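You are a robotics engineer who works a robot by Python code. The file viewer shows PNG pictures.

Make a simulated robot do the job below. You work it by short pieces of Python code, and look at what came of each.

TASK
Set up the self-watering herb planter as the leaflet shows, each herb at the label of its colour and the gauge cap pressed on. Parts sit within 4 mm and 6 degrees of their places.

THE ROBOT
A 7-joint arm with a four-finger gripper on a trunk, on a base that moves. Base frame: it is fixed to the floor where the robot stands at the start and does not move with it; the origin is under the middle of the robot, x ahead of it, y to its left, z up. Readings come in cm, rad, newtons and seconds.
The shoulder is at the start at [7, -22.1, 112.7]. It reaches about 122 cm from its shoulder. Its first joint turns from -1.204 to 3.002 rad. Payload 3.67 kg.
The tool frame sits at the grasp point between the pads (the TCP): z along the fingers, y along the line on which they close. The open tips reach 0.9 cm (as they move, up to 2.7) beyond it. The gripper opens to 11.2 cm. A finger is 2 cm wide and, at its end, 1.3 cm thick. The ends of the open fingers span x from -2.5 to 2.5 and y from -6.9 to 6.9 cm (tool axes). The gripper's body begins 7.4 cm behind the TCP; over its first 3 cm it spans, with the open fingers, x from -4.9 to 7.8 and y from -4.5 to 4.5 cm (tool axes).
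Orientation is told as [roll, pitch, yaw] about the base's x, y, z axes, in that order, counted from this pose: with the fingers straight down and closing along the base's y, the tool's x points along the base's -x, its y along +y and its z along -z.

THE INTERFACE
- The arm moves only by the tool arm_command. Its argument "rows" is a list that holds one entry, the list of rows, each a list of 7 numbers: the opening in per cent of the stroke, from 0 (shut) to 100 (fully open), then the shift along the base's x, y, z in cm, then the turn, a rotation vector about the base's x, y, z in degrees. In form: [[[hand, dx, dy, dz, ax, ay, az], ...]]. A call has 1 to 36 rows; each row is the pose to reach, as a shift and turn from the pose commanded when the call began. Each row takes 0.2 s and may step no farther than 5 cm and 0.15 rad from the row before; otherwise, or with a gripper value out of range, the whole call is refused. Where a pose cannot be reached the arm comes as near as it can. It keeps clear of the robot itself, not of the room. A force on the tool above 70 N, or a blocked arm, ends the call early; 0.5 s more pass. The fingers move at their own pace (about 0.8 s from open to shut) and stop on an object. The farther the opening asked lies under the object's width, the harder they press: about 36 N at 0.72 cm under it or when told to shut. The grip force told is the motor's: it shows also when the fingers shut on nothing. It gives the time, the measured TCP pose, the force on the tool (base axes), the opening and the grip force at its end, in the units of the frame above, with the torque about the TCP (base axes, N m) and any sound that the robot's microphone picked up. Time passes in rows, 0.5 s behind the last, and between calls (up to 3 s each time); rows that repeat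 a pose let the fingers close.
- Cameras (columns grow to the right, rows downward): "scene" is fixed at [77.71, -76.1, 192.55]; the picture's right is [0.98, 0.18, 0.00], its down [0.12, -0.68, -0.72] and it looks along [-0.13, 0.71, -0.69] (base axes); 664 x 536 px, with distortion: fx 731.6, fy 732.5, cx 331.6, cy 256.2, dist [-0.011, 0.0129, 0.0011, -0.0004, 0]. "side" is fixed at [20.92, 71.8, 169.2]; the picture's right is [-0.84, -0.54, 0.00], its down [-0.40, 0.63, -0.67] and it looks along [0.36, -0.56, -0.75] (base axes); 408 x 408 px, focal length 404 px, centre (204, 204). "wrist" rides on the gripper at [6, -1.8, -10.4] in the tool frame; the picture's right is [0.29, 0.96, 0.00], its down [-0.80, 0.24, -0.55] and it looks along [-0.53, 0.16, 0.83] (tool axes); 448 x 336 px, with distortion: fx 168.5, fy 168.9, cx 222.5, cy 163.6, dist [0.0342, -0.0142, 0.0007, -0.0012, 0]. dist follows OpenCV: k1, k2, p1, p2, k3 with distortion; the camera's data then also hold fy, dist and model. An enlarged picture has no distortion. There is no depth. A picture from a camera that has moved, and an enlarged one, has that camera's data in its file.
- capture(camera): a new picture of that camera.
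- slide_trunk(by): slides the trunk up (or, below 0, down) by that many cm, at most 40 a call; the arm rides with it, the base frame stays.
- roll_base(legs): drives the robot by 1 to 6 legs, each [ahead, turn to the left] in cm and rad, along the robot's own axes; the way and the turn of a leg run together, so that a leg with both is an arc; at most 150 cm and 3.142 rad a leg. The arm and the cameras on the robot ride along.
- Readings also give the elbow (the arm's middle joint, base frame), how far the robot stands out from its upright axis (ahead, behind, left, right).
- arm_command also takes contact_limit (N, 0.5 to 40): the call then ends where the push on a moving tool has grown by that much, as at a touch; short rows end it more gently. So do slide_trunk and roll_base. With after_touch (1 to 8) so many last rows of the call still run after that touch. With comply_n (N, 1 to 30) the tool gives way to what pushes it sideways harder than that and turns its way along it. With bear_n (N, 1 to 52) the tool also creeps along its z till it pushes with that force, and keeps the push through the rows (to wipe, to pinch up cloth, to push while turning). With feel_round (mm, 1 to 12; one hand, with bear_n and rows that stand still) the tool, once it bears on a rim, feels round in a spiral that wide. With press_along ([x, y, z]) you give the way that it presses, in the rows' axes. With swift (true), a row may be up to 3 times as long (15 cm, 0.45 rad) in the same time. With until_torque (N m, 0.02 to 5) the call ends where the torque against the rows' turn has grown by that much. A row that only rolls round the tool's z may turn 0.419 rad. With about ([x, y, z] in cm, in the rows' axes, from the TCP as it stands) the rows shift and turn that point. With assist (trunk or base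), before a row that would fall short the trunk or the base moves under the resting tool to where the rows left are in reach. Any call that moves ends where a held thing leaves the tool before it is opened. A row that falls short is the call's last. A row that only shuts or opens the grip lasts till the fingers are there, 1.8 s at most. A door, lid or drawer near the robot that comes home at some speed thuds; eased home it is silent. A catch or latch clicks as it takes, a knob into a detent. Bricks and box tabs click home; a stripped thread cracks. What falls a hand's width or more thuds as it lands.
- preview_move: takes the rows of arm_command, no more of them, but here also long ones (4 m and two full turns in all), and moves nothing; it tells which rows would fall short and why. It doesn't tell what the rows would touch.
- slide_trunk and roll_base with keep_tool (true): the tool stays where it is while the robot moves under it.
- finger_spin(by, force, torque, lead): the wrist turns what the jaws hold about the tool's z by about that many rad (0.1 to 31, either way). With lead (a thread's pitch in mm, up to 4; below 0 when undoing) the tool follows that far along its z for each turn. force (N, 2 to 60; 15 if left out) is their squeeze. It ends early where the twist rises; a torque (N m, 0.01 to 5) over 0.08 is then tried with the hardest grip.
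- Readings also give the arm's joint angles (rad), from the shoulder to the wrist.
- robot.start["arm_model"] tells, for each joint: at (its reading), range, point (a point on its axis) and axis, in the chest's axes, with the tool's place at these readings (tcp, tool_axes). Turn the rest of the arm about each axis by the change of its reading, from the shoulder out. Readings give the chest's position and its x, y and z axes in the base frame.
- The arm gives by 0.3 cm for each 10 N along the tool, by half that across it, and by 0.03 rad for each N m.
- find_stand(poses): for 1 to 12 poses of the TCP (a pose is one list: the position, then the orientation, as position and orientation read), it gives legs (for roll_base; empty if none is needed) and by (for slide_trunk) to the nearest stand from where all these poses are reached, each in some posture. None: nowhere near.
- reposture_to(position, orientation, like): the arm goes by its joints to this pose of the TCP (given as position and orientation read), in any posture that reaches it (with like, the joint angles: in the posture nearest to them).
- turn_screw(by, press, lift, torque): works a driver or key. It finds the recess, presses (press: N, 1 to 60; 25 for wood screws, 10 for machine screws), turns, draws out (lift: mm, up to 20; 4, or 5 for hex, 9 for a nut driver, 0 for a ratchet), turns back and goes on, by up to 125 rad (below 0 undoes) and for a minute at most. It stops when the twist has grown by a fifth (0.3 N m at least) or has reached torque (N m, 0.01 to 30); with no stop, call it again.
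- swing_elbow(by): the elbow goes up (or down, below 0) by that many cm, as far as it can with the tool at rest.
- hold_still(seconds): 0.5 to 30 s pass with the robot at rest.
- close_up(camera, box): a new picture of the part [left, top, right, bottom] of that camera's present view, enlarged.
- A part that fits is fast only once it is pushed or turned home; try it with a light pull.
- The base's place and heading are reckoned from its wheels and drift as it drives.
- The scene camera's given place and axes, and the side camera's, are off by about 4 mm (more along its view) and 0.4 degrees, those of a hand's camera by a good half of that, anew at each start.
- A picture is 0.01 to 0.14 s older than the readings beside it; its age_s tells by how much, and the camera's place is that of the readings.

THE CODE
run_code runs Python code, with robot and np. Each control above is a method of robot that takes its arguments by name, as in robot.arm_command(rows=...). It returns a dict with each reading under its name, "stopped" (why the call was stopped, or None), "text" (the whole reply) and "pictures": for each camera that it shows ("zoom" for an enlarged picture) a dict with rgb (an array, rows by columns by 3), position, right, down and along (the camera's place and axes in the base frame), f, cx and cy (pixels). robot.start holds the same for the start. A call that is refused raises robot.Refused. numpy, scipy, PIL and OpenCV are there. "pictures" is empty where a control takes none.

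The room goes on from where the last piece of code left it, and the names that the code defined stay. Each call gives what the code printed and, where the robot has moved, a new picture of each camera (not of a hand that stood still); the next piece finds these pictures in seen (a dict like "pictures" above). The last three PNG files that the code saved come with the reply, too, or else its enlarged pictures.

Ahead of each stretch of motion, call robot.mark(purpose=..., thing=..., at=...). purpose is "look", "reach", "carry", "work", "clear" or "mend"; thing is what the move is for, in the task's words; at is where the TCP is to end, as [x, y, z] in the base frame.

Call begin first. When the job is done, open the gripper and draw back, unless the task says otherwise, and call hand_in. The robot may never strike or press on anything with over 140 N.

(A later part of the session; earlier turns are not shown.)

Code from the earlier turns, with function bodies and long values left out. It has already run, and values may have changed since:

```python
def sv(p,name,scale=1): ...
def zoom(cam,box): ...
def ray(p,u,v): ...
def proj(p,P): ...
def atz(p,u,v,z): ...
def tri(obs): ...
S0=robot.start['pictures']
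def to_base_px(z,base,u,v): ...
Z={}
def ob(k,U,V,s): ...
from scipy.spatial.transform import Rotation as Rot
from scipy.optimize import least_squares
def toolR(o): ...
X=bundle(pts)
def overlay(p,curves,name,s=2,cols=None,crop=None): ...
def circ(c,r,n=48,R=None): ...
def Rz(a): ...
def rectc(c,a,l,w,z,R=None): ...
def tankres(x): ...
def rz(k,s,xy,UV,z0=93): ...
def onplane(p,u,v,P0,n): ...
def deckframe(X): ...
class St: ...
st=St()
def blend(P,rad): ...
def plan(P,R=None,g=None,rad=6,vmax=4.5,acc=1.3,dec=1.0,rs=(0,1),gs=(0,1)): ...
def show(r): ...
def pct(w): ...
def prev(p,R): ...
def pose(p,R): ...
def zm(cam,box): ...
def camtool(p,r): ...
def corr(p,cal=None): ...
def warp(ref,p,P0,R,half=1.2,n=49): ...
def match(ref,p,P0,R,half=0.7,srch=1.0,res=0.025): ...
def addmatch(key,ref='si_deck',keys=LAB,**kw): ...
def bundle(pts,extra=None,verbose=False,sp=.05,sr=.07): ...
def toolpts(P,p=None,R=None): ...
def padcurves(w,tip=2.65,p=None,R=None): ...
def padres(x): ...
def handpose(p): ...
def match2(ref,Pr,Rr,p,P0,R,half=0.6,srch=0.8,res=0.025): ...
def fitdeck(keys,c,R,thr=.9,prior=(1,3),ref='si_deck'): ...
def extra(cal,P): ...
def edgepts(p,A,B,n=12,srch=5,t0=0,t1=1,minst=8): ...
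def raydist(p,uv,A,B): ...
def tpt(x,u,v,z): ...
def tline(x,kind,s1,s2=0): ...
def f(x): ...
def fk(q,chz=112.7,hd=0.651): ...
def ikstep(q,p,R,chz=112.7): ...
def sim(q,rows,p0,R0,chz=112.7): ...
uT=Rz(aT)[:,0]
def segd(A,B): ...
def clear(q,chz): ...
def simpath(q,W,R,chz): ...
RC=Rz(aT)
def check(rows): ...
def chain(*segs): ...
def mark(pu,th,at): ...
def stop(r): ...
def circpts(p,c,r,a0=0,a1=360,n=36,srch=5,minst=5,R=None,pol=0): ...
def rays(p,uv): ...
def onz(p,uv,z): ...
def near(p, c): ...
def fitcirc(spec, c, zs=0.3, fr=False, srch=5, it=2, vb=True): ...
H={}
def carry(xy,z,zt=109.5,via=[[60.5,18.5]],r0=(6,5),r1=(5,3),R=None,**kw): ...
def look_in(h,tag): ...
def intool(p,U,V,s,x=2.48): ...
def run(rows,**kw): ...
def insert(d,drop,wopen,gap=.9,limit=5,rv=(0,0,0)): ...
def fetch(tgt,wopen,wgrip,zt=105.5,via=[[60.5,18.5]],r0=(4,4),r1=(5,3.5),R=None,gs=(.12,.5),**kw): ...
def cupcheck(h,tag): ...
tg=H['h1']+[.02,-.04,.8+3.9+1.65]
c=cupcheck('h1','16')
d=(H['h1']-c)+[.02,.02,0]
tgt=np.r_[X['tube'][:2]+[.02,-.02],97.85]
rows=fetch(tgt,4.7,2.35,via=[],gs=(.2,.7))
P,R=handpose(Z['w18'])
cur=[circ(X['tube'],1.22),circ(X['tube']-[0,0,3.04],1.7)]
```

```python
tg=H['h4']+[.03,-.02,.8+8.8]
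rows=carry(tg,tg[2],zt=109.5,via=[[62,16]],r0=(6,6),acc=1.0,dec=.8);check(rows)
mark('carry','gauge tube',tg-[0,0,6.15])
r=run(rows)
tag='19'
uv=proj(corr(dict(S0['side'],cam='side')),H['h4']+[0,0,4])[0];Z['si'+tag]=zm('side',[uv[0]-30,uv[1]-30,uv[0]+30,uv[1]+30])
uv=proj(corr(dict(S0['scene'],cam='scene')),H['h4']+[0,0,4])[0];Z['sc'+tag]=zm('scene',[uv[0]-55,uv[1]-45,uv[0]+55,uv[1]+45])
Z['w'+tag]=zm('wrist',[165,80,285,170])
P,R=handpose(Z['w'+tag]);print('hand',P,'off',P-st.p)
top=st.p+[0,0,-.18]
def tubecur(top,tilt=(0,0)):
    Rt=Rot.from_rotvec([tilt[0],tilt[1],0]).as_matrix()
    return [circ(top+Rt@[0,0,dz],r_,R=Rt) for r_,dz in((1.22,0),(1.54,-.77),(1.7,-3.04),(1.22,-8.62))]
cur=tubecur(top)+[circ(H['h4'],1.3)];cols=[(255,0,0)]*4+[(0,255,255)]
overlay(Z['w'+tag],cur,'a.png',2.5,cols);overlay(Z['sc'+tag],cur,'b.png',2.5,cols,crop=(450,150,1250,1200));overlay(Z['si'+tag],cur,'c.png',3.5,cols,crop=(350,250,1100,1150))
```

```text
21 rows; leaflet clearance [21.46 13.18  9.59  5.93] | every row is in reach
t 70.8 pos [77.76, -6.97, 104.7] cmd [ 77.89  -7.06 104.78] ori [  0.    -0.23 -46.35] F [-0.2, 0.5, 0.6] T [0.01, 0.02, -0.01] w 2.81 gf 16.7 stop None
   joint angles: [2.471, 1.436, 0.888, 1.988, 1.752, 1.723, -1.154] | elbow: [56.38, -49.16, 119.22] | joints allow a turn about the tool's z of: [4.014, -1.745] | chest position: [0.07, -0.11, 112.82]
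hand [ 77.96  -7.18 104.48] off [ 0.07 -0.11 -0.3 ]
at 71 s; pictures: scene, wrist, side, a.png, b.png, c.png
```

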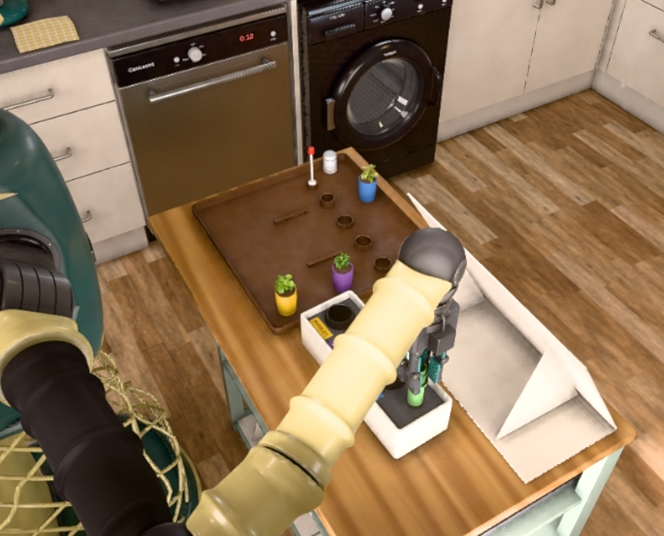

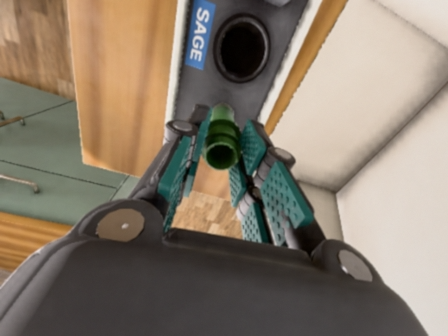

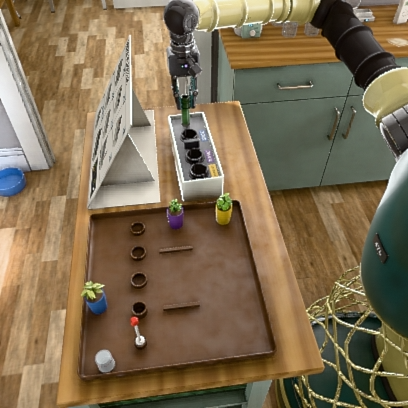

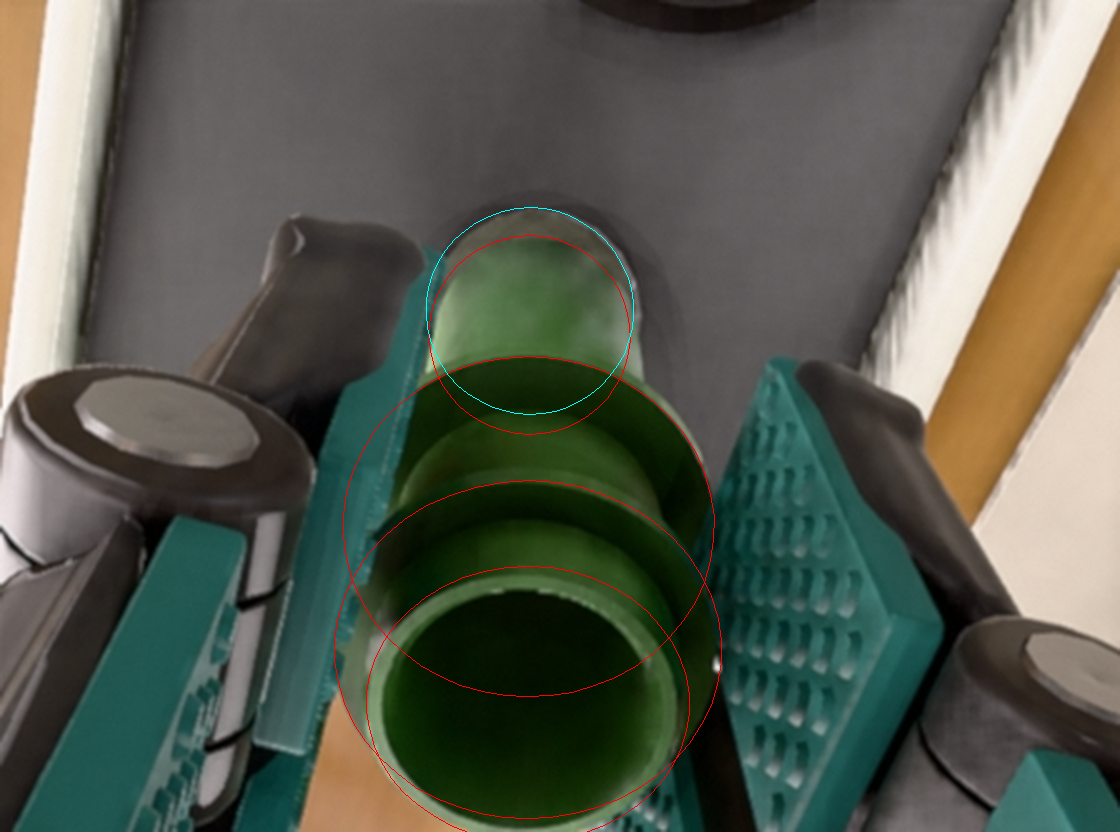

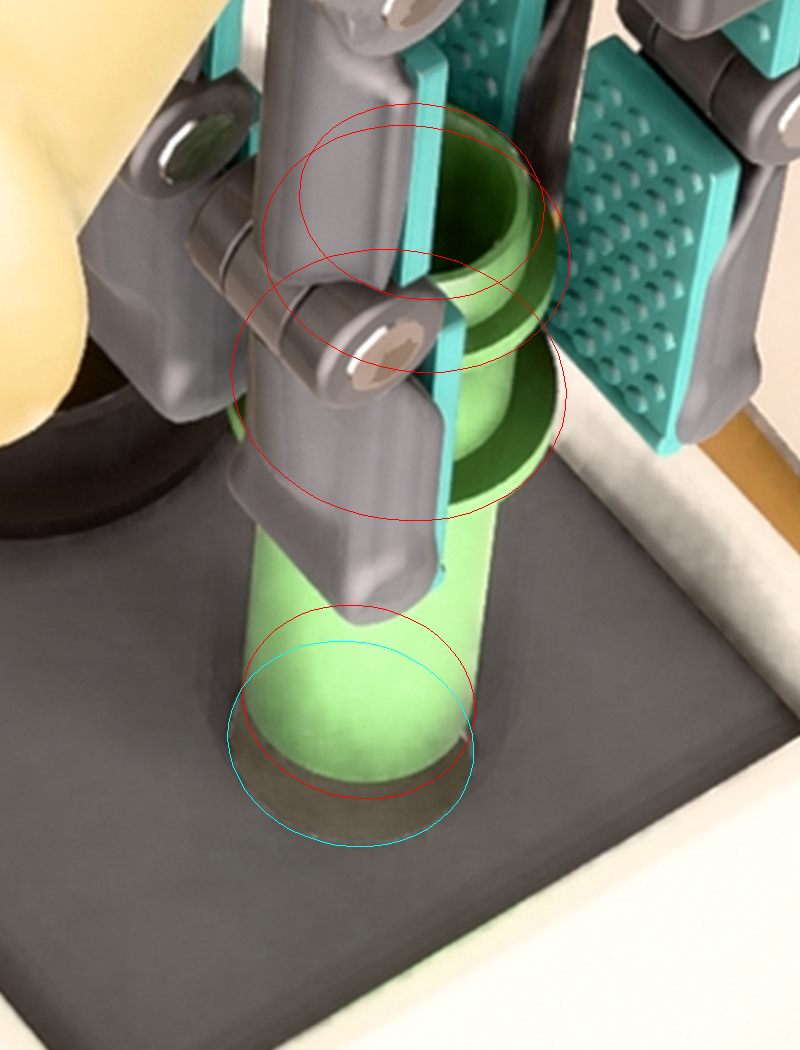

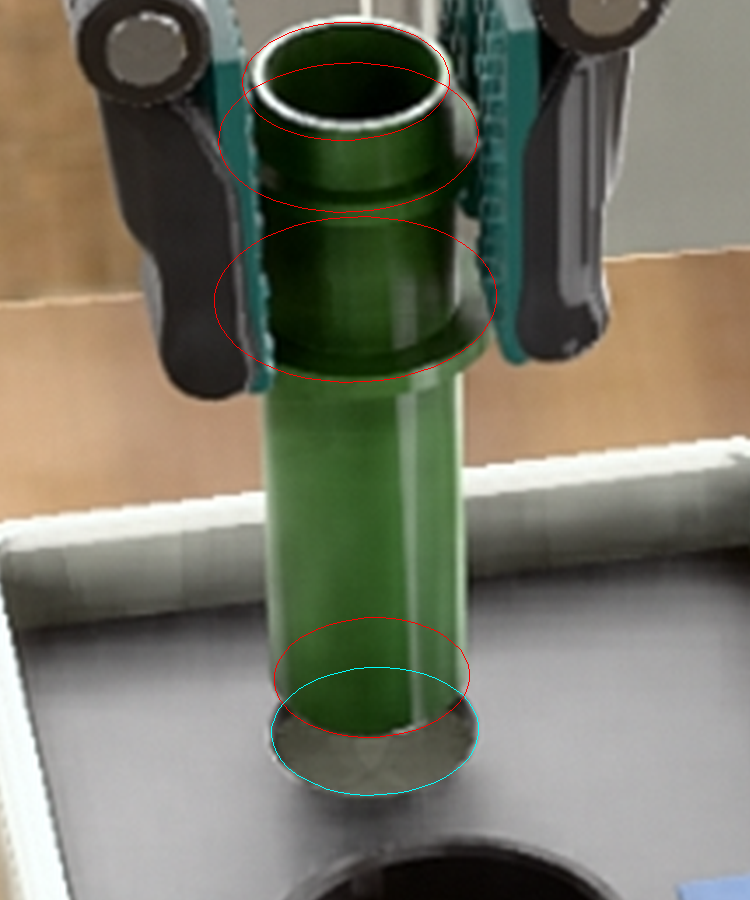

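```python
def fitaxis(spec,sil,top,tilt=(0,0),srch=5,free=None):
    # spec: circles (key,r,dz,a0,a1,pol); sil: (key,r,dz0,dz1,side)
    x=np.r_[top,tilt]
    for it in range(2):
        Rt=Rot.from_rotvec([x[3],x[4],0]).as_matrix();s_=srch if it==0 else 2.5
        O=[(key,r,dz,circpts(Z[key],x[:3]+Rt@[0,0,dz],r,near(Z[key],x[:3])+a0,near(Z[key],x[:3])+a1,n=max(6,int((a1-a0)/8)),srch=s_,pol=pol,R=Rt,minst=3)) for key,r,dz,a0,a1,pol in spec]
        S=[]
        for key,r,z0,z1,sd in sil:
            A,B=x[:3]+Rt@[0,0,z0],x[:3]+Rt@[0,0,z1];o=corr(Z[key])['position'];n=np.cross(A-o,B-A);n/=np.linalg.norm(n)
            sg=sd*np.sign(n@Z[key]['right']);S.append((key,r,z0,z1,sg,edgepts(Z[key],A+sg*r*n,B+sg*r*n,n=10,srch=s_,minst=4)))
        def f(y,det=False):
            Rt=Rot.from_rotvec([y[3],y[4],0]).as_matrix();r_=[]
            for key,r,dz,uv in O:
                o,d=rays(Z[key],uv);c=y[:3]+Rt@[0,0,dz];Pp=o+d*(((c-o)@Rt[:,2])/(d@Rt[:,2]))[:,None]
                r_.append(np.linalg.norm(Pp-c,axis=1)-r)
            for key,r,z0,z1,sg,uv in S: r_.append(raydist(Z[key],uv,y[:3]+Rt@[0,0,z0],y[:3]+Rt@[0,0,z1])*sg-r)
            if det: return r_
            return np.concatenate([a/.02 for a in r_]+[(y[:3]-top)/.2,y[3:]/.03])
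        x=least_squares(f,x,loss='soft_l1').x
    print('axis',x[:3],np.degrees(x[3:]),[(len(a),round(float(np.median(a)),2),round(float(np.std(a)),2)) for a in f(x,True) if len(a)])
    return x[:3],Rot.from_rotvec([x[3],x[4],0]).as_matrix(),x[3:]
top,Rt,tl=fitaxis([('si19',1.17,0,-180,180,-1),('sc19',1.2,-8.55,-60,60,-1),('si19',1.2,-8.55,-60,60,1),('sc19',1.7,-3.26,15,80,0),('si19',1.7,-3.26,-25,40,0)],[('sc19',1.23,-4.5,-8,-1),('sc19',1.23,-4.5,-8,1),('si19',1.23,-4.5,-8,-1),('si19',1.23,-4.5,-8,1)],st.p+[-.08,.08,-.1])
bot=top+Rt@[0,0,-8.55];print('bottom-hole',bot-H['h4'],'top-hole',top-H['h4'])
cur=tubecur(top,tl)[:3]+[circ(bot,1.2),circ(H['h4'],1.3)]
overlay(Z['w'+tag],cur,'a.png',2.5,cols,crop=(300,150,800,830));overlay(Z['sc'+tag],cur,'b.png',2.5,cols,crop=(600,200,1100,1050));overlay(Z['si'+tag],cur,'c.png',3.5,cols,crop=(500,250,950,1100))
h4b=fitcirc([('sc19',1.3,0,-60,60,0),('si19',1.3,0,-60,60,0)],H['h4'],zs=.02,fr=True)
```

```text
axis [ 77.82  -7.1  104.7 ] [ 0.84 -0.16] [(45, 0.02, 0.04), (15, 0.0, 0.0), (12, 0.07, 0.06), (6, -0.02, 0.03), (3, 0.11, 0.02), (8, -0.02, 0.01), (10, -0.02, 0.02), (7, -0.06, 0.04), (3, -0.02, 0.0)]
bottom-hole [-0.01  0.07  0.97] top-hole [-0.04 -0.06  9.52]
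 fit [77.85 -6.99 95.18] dr -0.018 [(10, -0.0, 0.03), (12, -0.0, 0.04)]
at 71 s; pictures: a.png, b.png, c.png
```

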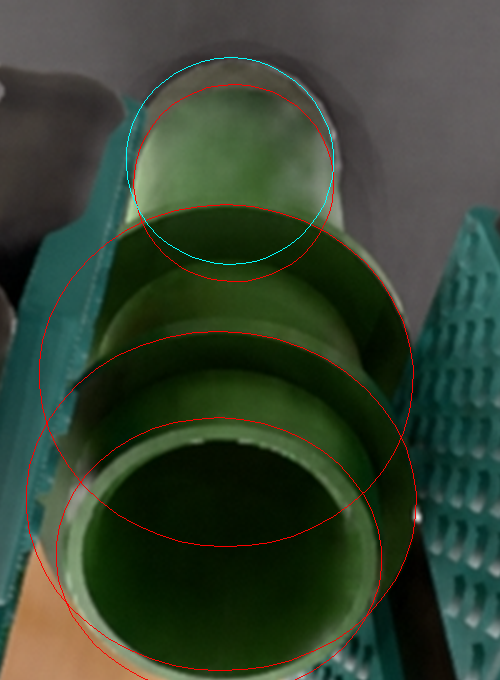

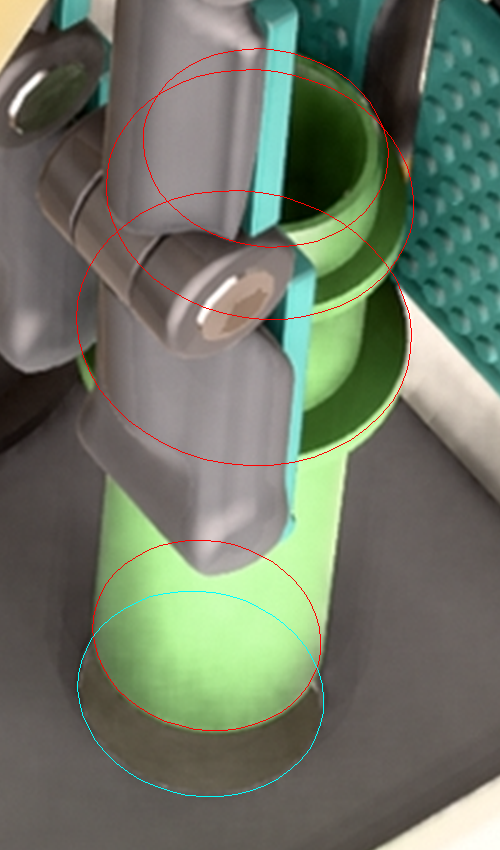

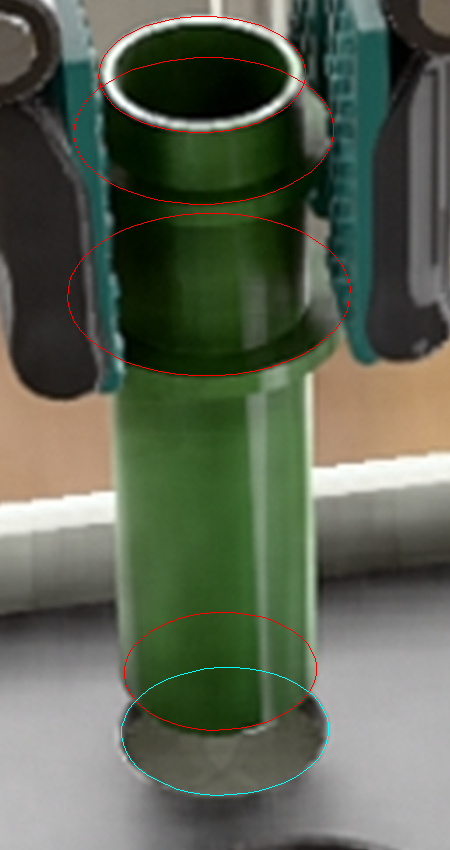

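```python
d=np.array([0.03,0.04,0]);drop=6.22
mark('carry','gauge tube',st.p+d-[0,0,drop])
r=insert(d,drop,3.9,gap=1.0,limit=3.5,rv=(-.6,.1,0))
Z['sc20']=zm('scene',[360,345,470,435]);Z['si20']=zm('side',[156,85,216,145]);Z['w20']=zm('wrist',[165,80,285,170])
top=H['h4']+[0,0,3.26];cur=tubecur(top)[:3]
overlay(Z['sc20'],cur,'a.png',1.5);overlay(Z['si20'],cur,'b.png',2)
```

```text
t 74.4 pos [77.94, -6.95, 98.51] cmd [77.92 -7.02 98.56] ori [ -0.29  -0.34 -46.52] F [-0.2, -0.3, -0.6] T [-0.02, 0.01, 0.02] w 3.86 gf 0.0 stop stopped in row 15: the force on the tool changed by as much as was asked; the commanded pose now lies on the row's line, as far along as the tool got
   joint angles: [2.414, 1.452, 0.833, 2.012, 1.688, 1.634, -1.152] | elbow: [56.19, -49.69, 117.69] | joints allow a turn about the tool's z of: [4.014, -1.745] | chest position: [0.07, -0.11, 112.82] | stopped in row 15: the force on the tool changed by as much as was asked; the commanded pose now lies on the row's line, as far along as the tool got
at 74 s; pictures: scene, wrist, side, a.png, b.png
```

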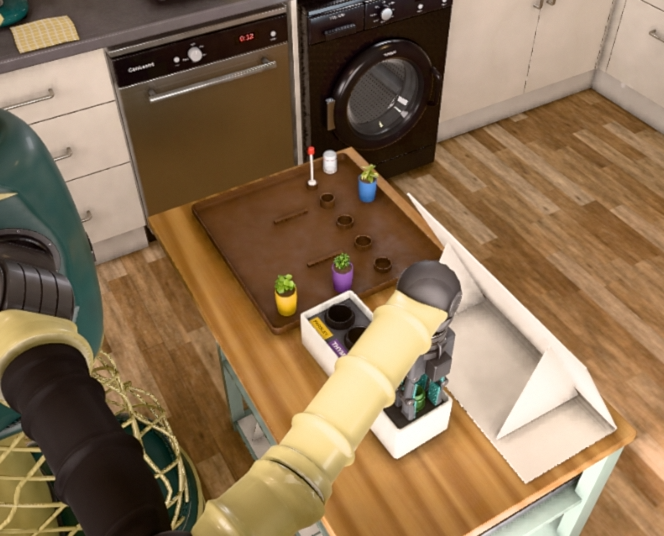

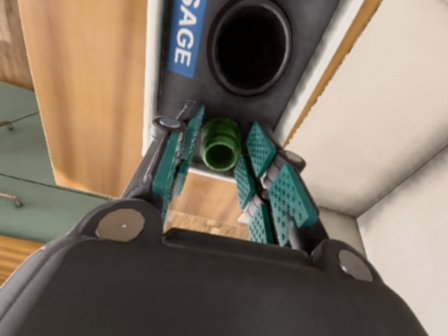

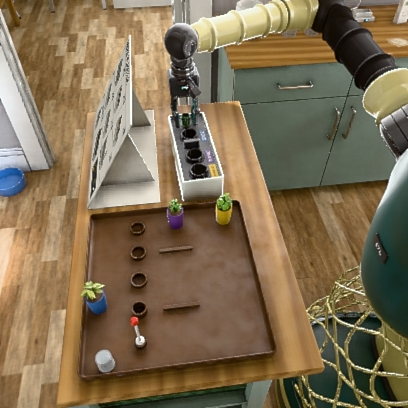

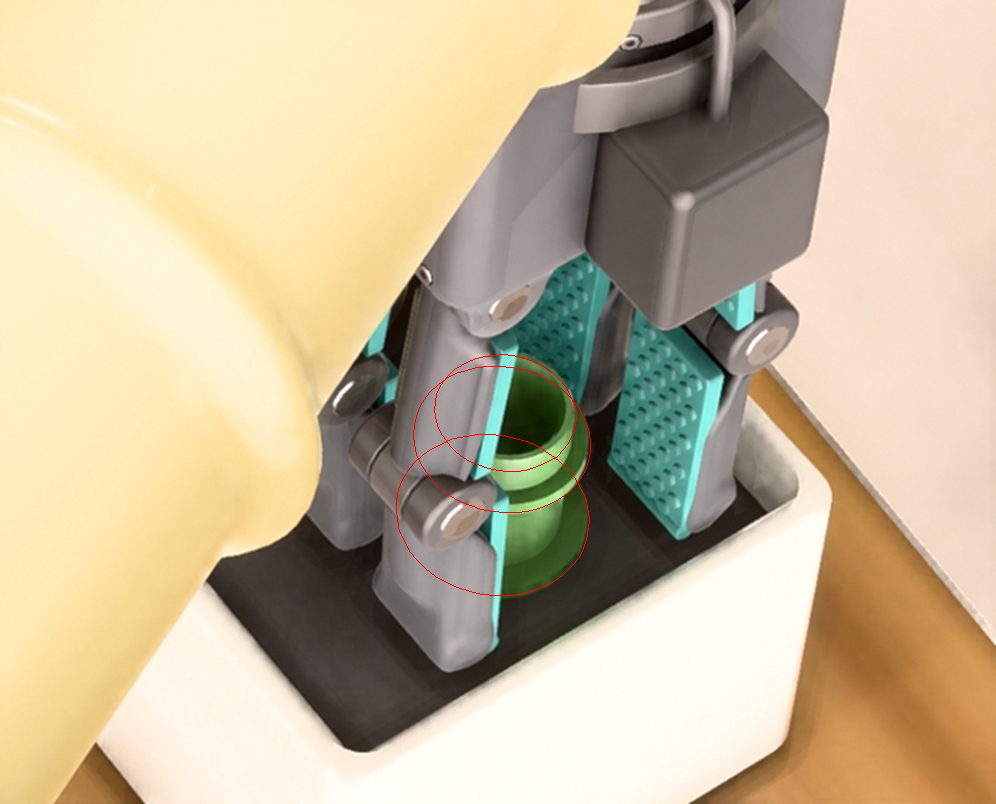

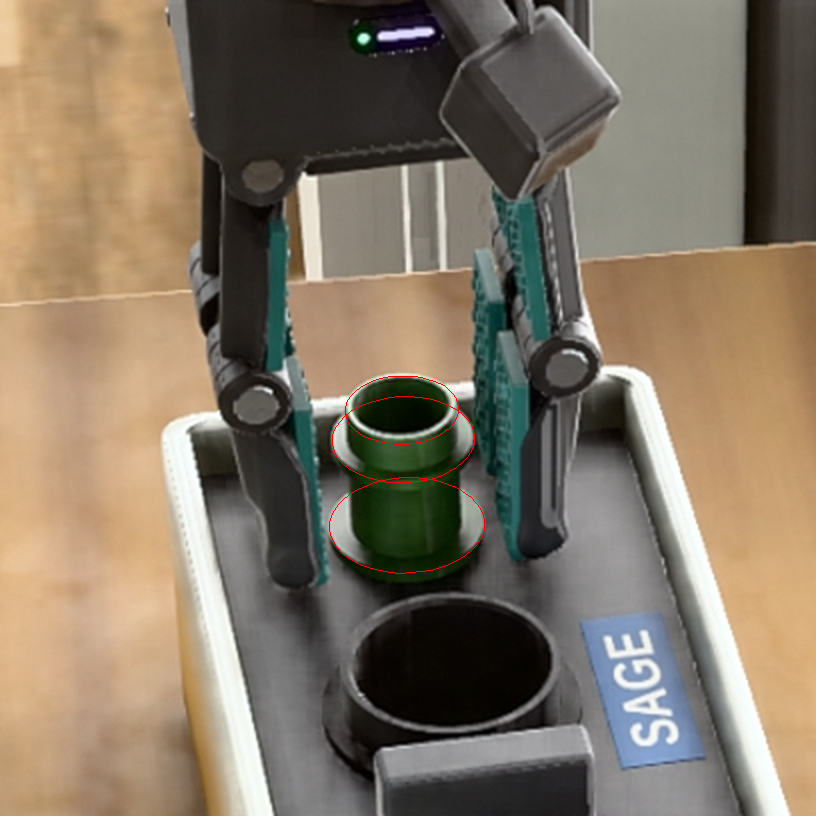

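```python
tgt=np.r_[X['float'][:2]+uT[:2]*1.5,100.95]
rows=fetch(tgt,3.2,0.8,zt=107,via=[[62,16]],R=RC,gs=(.3,.8),rs=(.15,.6));check(rows)
mark('reach','float',tgt)
r=run(rows)
Z['w21']=zm('wrist',[170,70,280,153]);Z['si21']=zm('side',[100,285,170,355]);Z['sc21']=zm('scene',[270,110,360,200])
Z['sc21t']=zm('scene',[360,345,470,435]);Z['si21t']=zm('side',[156,90,216,150])
P,R=handpose(Z['w21']);print('hand',P,'off',P-st.p)
def floatcur(top,tilt=(0,0)):
    Rt=Rot.from_rotvec([tilt[0],tilt[1],0]).as_matrix()
    return [circ(top+Rt@[0,0,dz],r_,R=Rt) for r_,dz in((.66,-.2),(.66,-1.32),(.9,-9.3),(.9,-10.65))]
overlay(Z['w21'],floatcur(X['float']),'a.png',2);overlay(Z['si21'],floatcur(X['float']),'b.png',2)
TT,Rt,tl=fitaxis([('si21t',1.17,0,-180,180,0),('sc21t',1.15,0,100,260,0),('sc21t',1.02,0,-60,60,1),('sc21t',1.54,-.77,-70,70,0),('sc21t',1.7,-3.04,-70,70,0)],[('sc21t',1.23,-1.9,-2.6,-1),('sc21t',1.23,-1.9,-2.6,1)],H['h4']+[0,0,3.26],srch=3)
overlay(Z['sc21t'],tubecur(TT,tl)[:3],'c.png',2)
```

```text
25 rows; leaflet clearance [22.29  9.96  8.34  5.68] | every row is in reach
t 80.8 pos [50.34, 49.92, 100.94] cmd [ 50.26  49.99 100.95] ori [  0.23  -0.11 -46.64] F [-0.1, 0.4, 2.8] T [0.13, 0.02, 0.0] w 1.34 gf 20.1 stop None
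   mean force: [0.0, 0.18, 0.94] | joint angles: [2.105, 0.267, 1.105, 1.705, 2.065, 1.236, -0.449] | elbow: [60.96, 5.21, 137.33] | joints allow a turn about the tool's z of: [4.014, -2.618] | chest position: [0.02, -0.06, 112.77]
hand [ 50.44  49.82 100.63] off [ 0.19 -0.17 -0.32]
axis [77.85 -7.04 98.49] [2.55 0.66] [(23, -0.0, 0.04), (10, 0.02, 0.03), (12, -0.04, 0.02), (17, 0.04, 0.02), (10, -0.01, 0.0), (8, -0.01, 0.02), (8, -0.02, 0.02)]
at 81 s; pictures: scene, wrist, side, a.png, b.png, c.png
```

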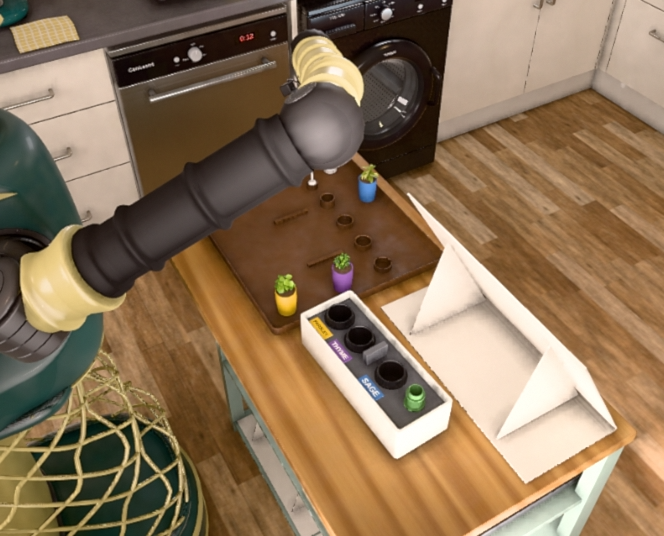

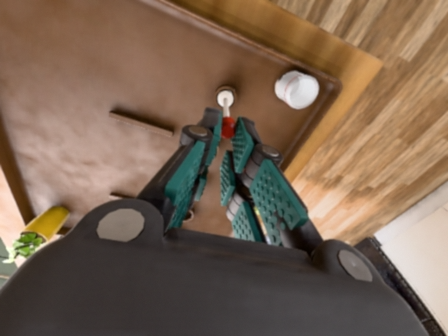

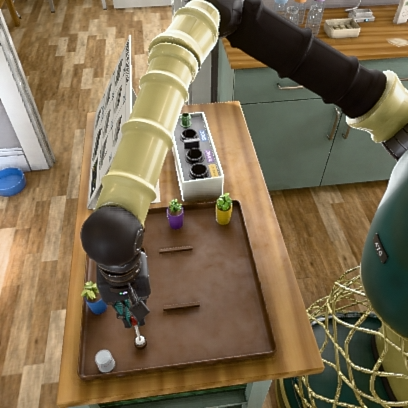

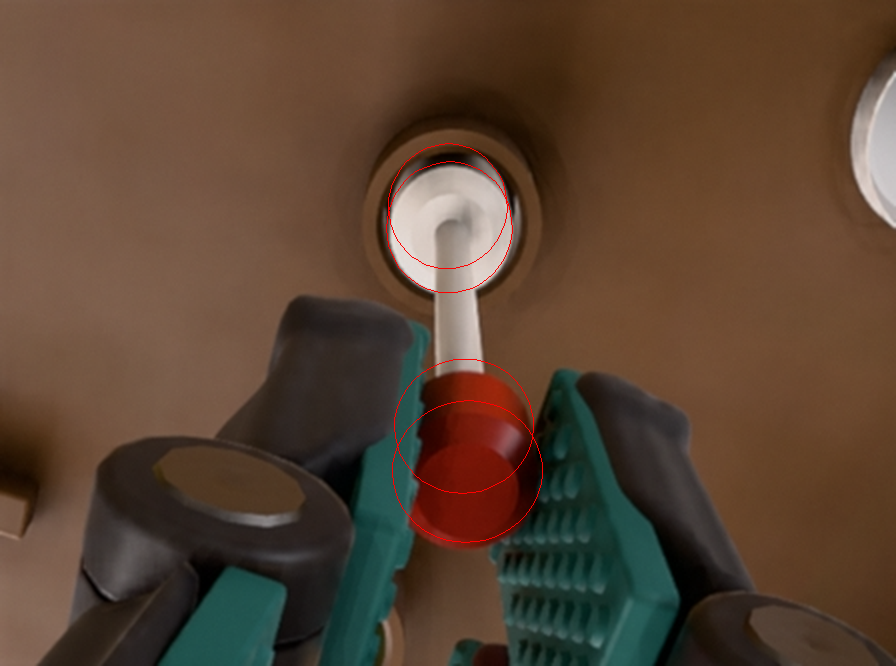

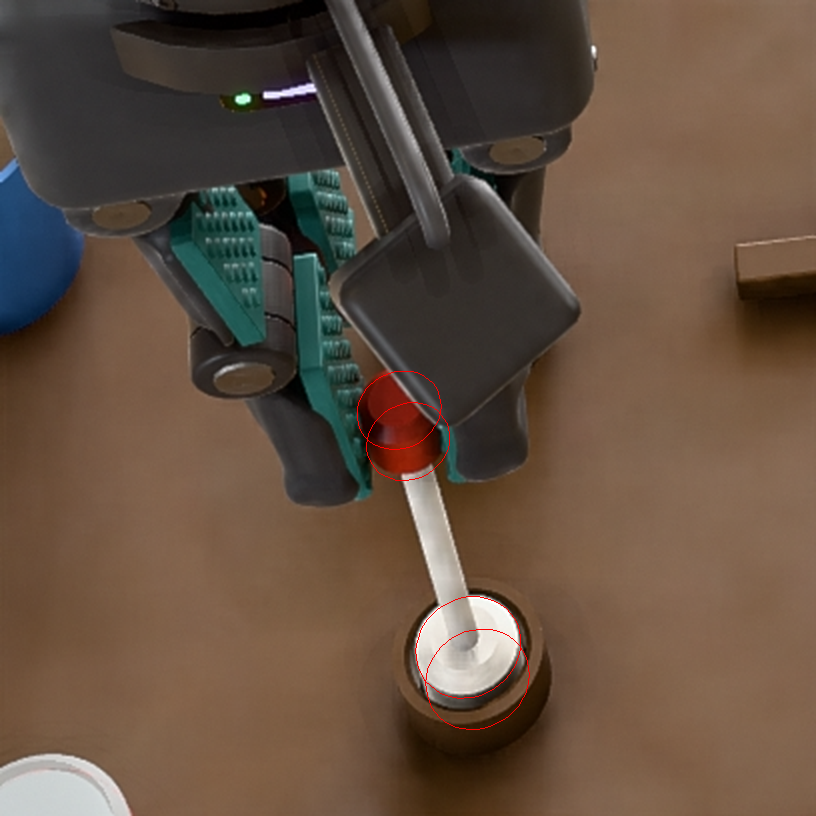

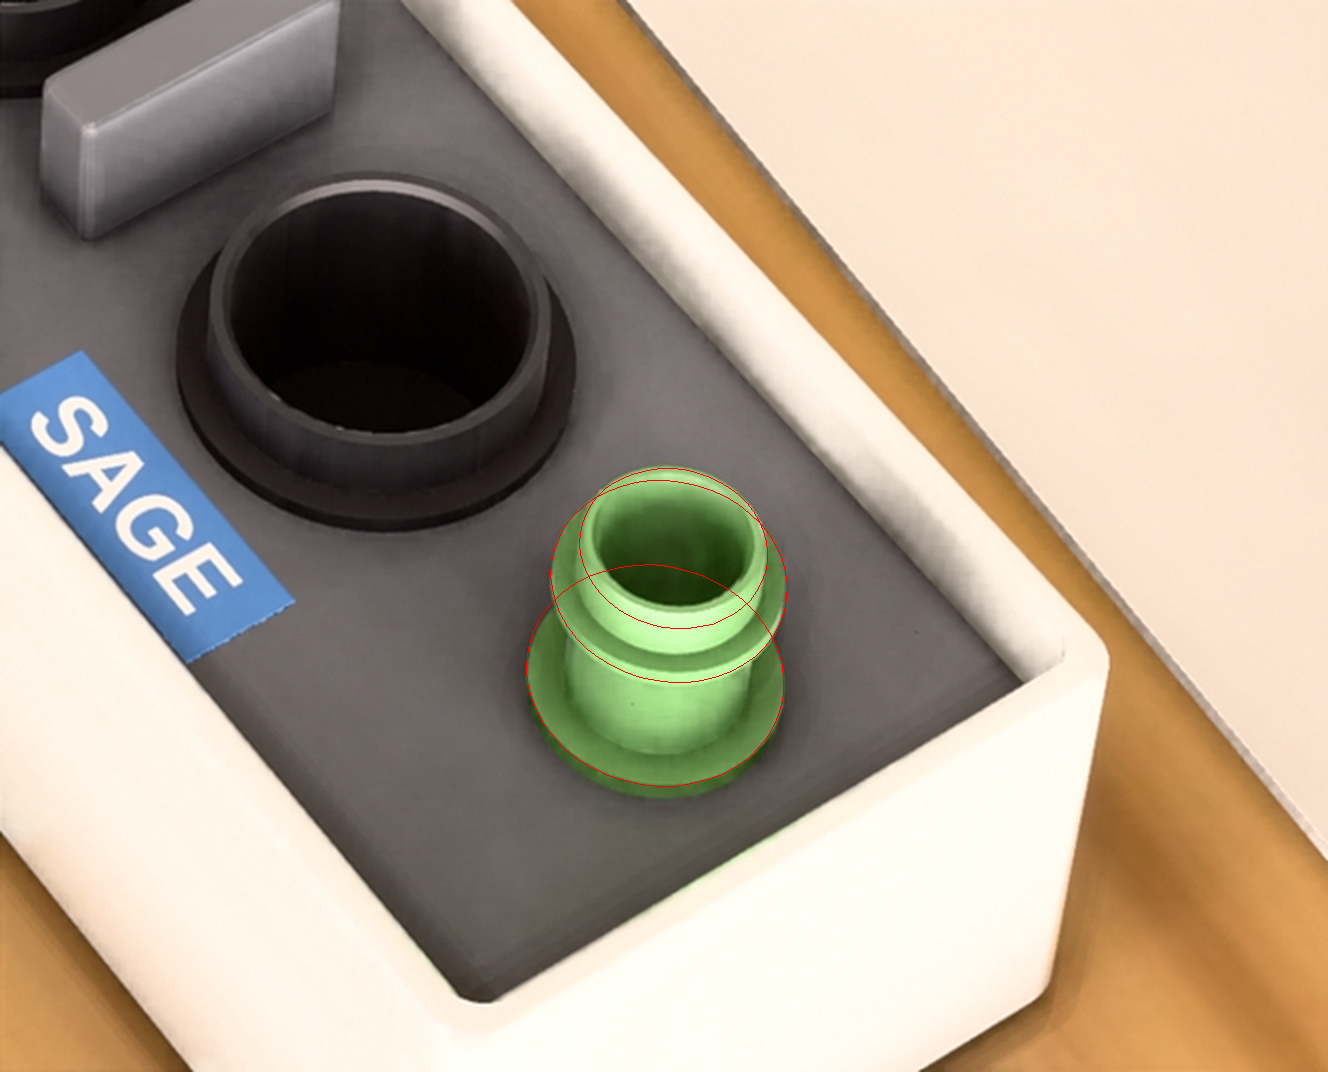

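```python
TT=fitcirc([('si21t',1.17,0,-180,180,0),('sc21t',1.15,0,100,260,0),('sc21t',1.02,0,-60,60,1)],[77.84,-7.0,98.5],srch=3)
fitcirc([('sc21t',1.7,0,-80,80,0),('si21t',1.7,0,50,130,0),('si21t',1.7,0,-130,-50,0)],[77.84,-7.0,95.4],srch=3,fr=True)
hold=st.p-X['float']   # TCP minus float top
tg=np.r_[TT[:2],TT[2]+.7+10.67]+hold
rows=carry(tg,tg[2],zt=113.5,via=[[63,16]],r0=(8,6),r1=(4,1.8),acc=1.0,dec=.7);check(rows)
mark('carry','float',[tg[0],tg[1],101.3])
r=run(rows)
tag='22'
uv=proj(corr(dict(S0['side'],cam='side')),TT+[0,0,5])[0];Z['si'+tag]=zm('side',[uv[0]-32,uv[1]-32,uv[0]+32,uv[1]+32])
uv=proj(corr(dict(S0['scene'],cam='scene')),TT+[0,0,4])[0];Z['sc'+tag]=zm('scene',[uv[0]-55,uv[1]-45,uv[0]+55,uv[1]+45])
Z['w'+tag]=zm('wrist',[180,72,275,143])
P,R=handpose(Z['w'+tag]);print('hand',P,'off',P-st.p)
top=st.p-hold
cur=floatcur(top)+[circ(TT,1.03)];cols=[(255,0,0)]*4+[(0,0,255)]
overlay(Z['w'+tag],cur,'a.png',2.5,cols);overlay(Z['sc'+tag],cur,'b.png',2.5,cols,crop=(450,0,1250,1200));overlay(Z['si'+tag],cur,'c.png',3.5,cols,crop=(350,150,1100,1250))
```

```text
fit [77.81 -6.94 98.53] dr -0.000 [(33, -0.06, 0.04), (18, 0.02, 0.02), (15, 0.01, 0.01)]
 fit [77.83 -6.97 95.52] dr -0.001 [(20, 0.0, 0.01), (10, -0.01, 0.01), (9, 0.0, 0.01)]
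23 rows; leaflet clearance [22.45 17.87 11.98  8.1 ] | every row is in reach
t 86.4 pos [78.82, -7.89, 110.97] cmd [ 78.85  -8.03 111.14] ori [  0.17  -0.4  -46.58] F [0.4, 0.5, 0.5] T [0.0, -0.03, -0.03] w 1.34 gf 19.8 stop None
   joint angles: [2.531, 1.405, 0.93, 1.923, 1.806, 1.813, -1.18] | elbow: [56.47, -48.84, 121.01] | joints allow a turn about the tool's z of: [4.189, -1.745] | chest position: [0.19, -0.21, 112.69]
hand [ 78.95  -8.32 110.82] off [ 0.1  -0.29 -0.32]
at 86 s; pictures: scene, wrist, side, a.png, b.png, c.png
```

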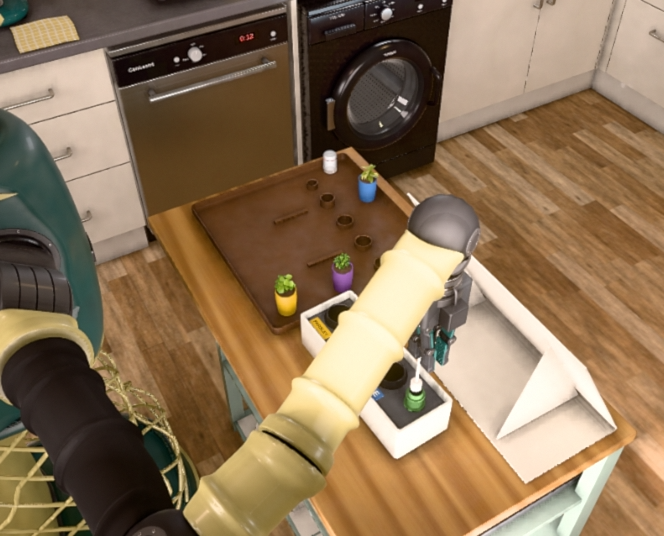

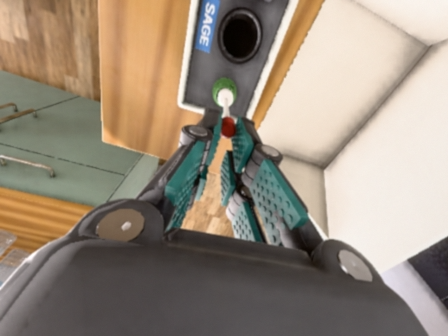

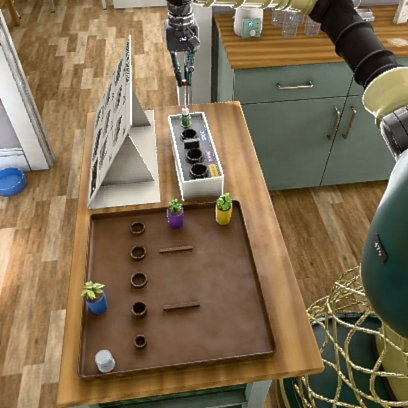

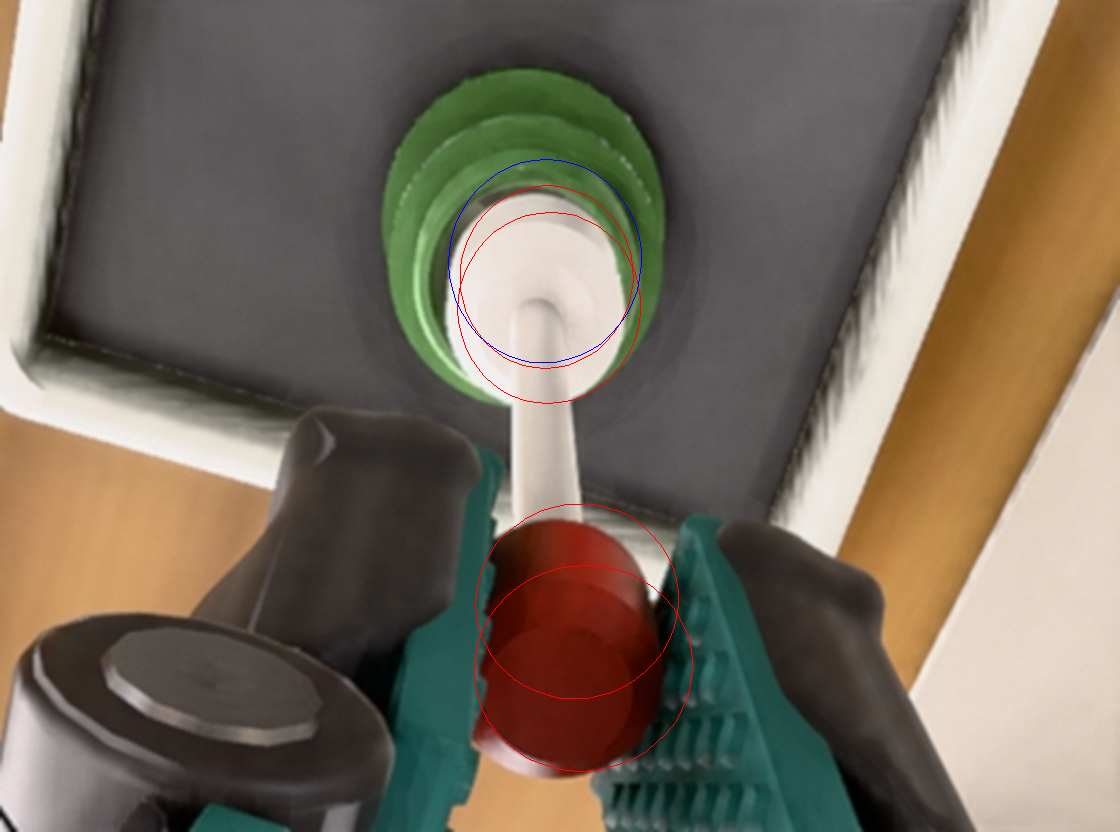

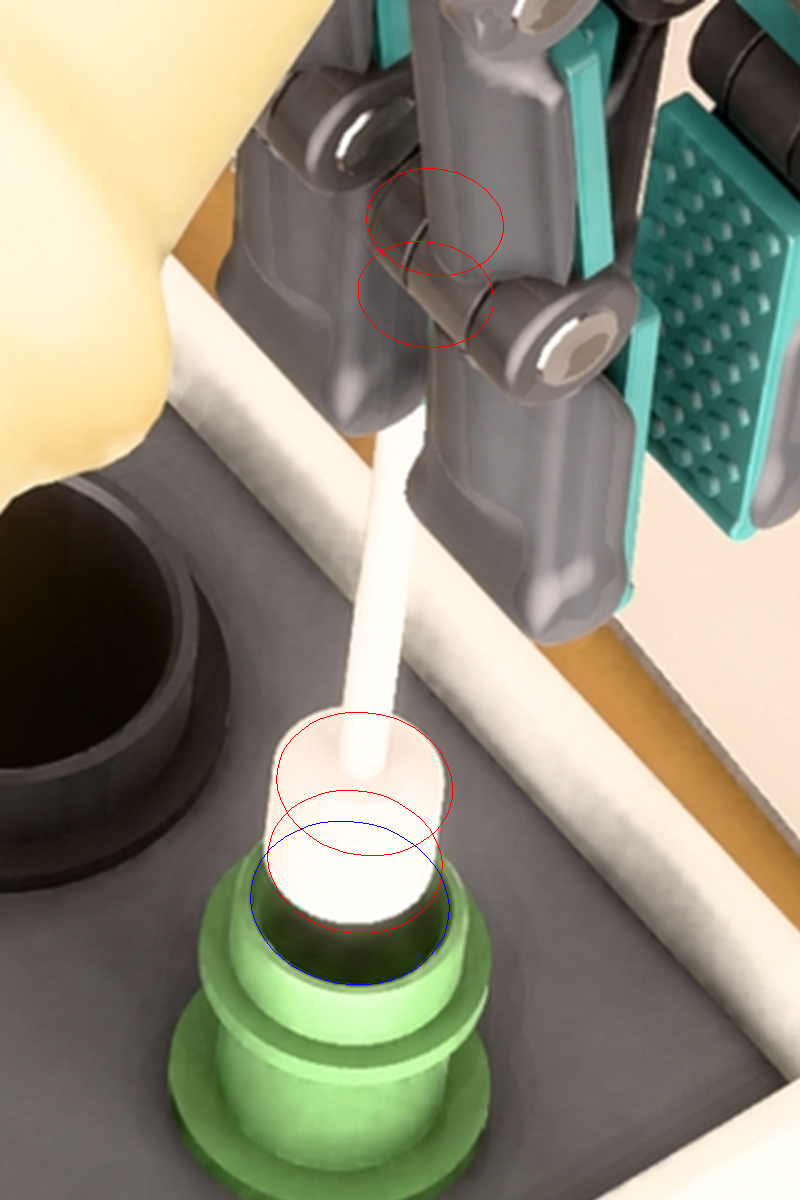

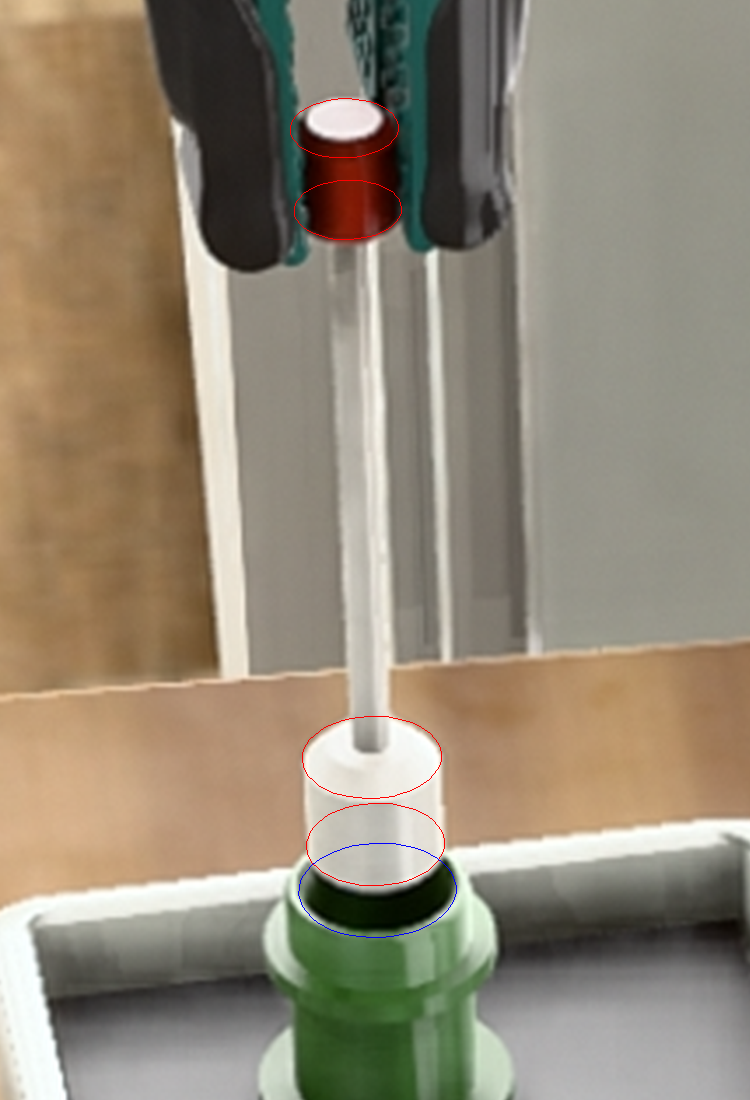

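```python
top,Rt,tl=fitaxis([('sc22',.9,-10.65,-70,70,-1),('si22',.9,-10.65,-70,70,-1),('sc22',.9,-9.3,110,150,-1),('sc22',.9,-9.3,-150,-110,-1),('si22',.66,-1.32,-50,50,0)],[('sc22',.9,-9.5,-10.3,-1),('sc22',.9,-9.5,-10.3,1),('si22',.9,-9.5,-10.3,-1),('si22',.9,-9.5,-10.3,1),('sc22',.26,-5,-8,-1),('sc22',.26,-5,-8,1)],st.p-hold+[-.04,.05,0])
bot=top+Rt@[0,0,-10.65];print('bottom',bot,bot-TT)
d=np.r_[(TT-bot)[:2],0];print(d)
assert np.linalg.norm(d)<.25
drop=st.p[2]-101.25
zs=[.25,.5,.85]+list(np.arange(1.3,drop-.6,.49))+[drop-.4,drop-.15,drop]
mark('carry','float',st.p+d-[0,0,drop])
r=run([[st.g,d[0],d[1],-z,0,0,0] for z in zs],contact_limit=2.5)
Z['si23']=zm('side',[156,85,216,145]);sv(Z['si23'],'a.png',2.5)
```

```text
axis [ 77.78  -6.91 109.91] [0.37 0.24] [(17, -0.01, 0.0), (17, -0.01, 0.02), (6, -0.03, 0.0), (6, -0.03, 0.0), (12, -0.01, 0.02), (10, -0.01, 0.0), (10, -0.02, 0.0), (10, -0.0, 0.01), (10, -0.01, 0.01), (10, 0.0, 0.02), (8, -0.01, 0.01)]
bottom [77.74 -6.84 99.26] [-0.08  0.1   0.72]
[ 0.08 -0.1   0.  ]
t 91.8 pos [78.94, -8.12, 101.45] cmd [ 78.92  -8.13 101.45] ori [  0.17  -0.4  -46.58] F [0.1, -0.5, 0.1] T [0.05, 0.03, -0.01] w 1.34 gf 20.7 stop stopped in row 23: the force on the tool changed by as much as was asked; the commanded pose now lies on the row's line, as far along as the tool got
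   joint angles: [2.454, 1.461, 0.852, 1.983, 1.707, 1.682, -1.182] | elbow: [55.81, -49.88, 117.77] | joints allow a turn about the tool's z of: [4.189, -1.745] | chest position: [0.18, -0.21, 112.69] | stopped in row 23: the force on the tool changed by as much as was asked; the commanded pose now lies on the row's line, as far along as the tool got
at 92 s; pictures: scene, wrist, side, a.png
```

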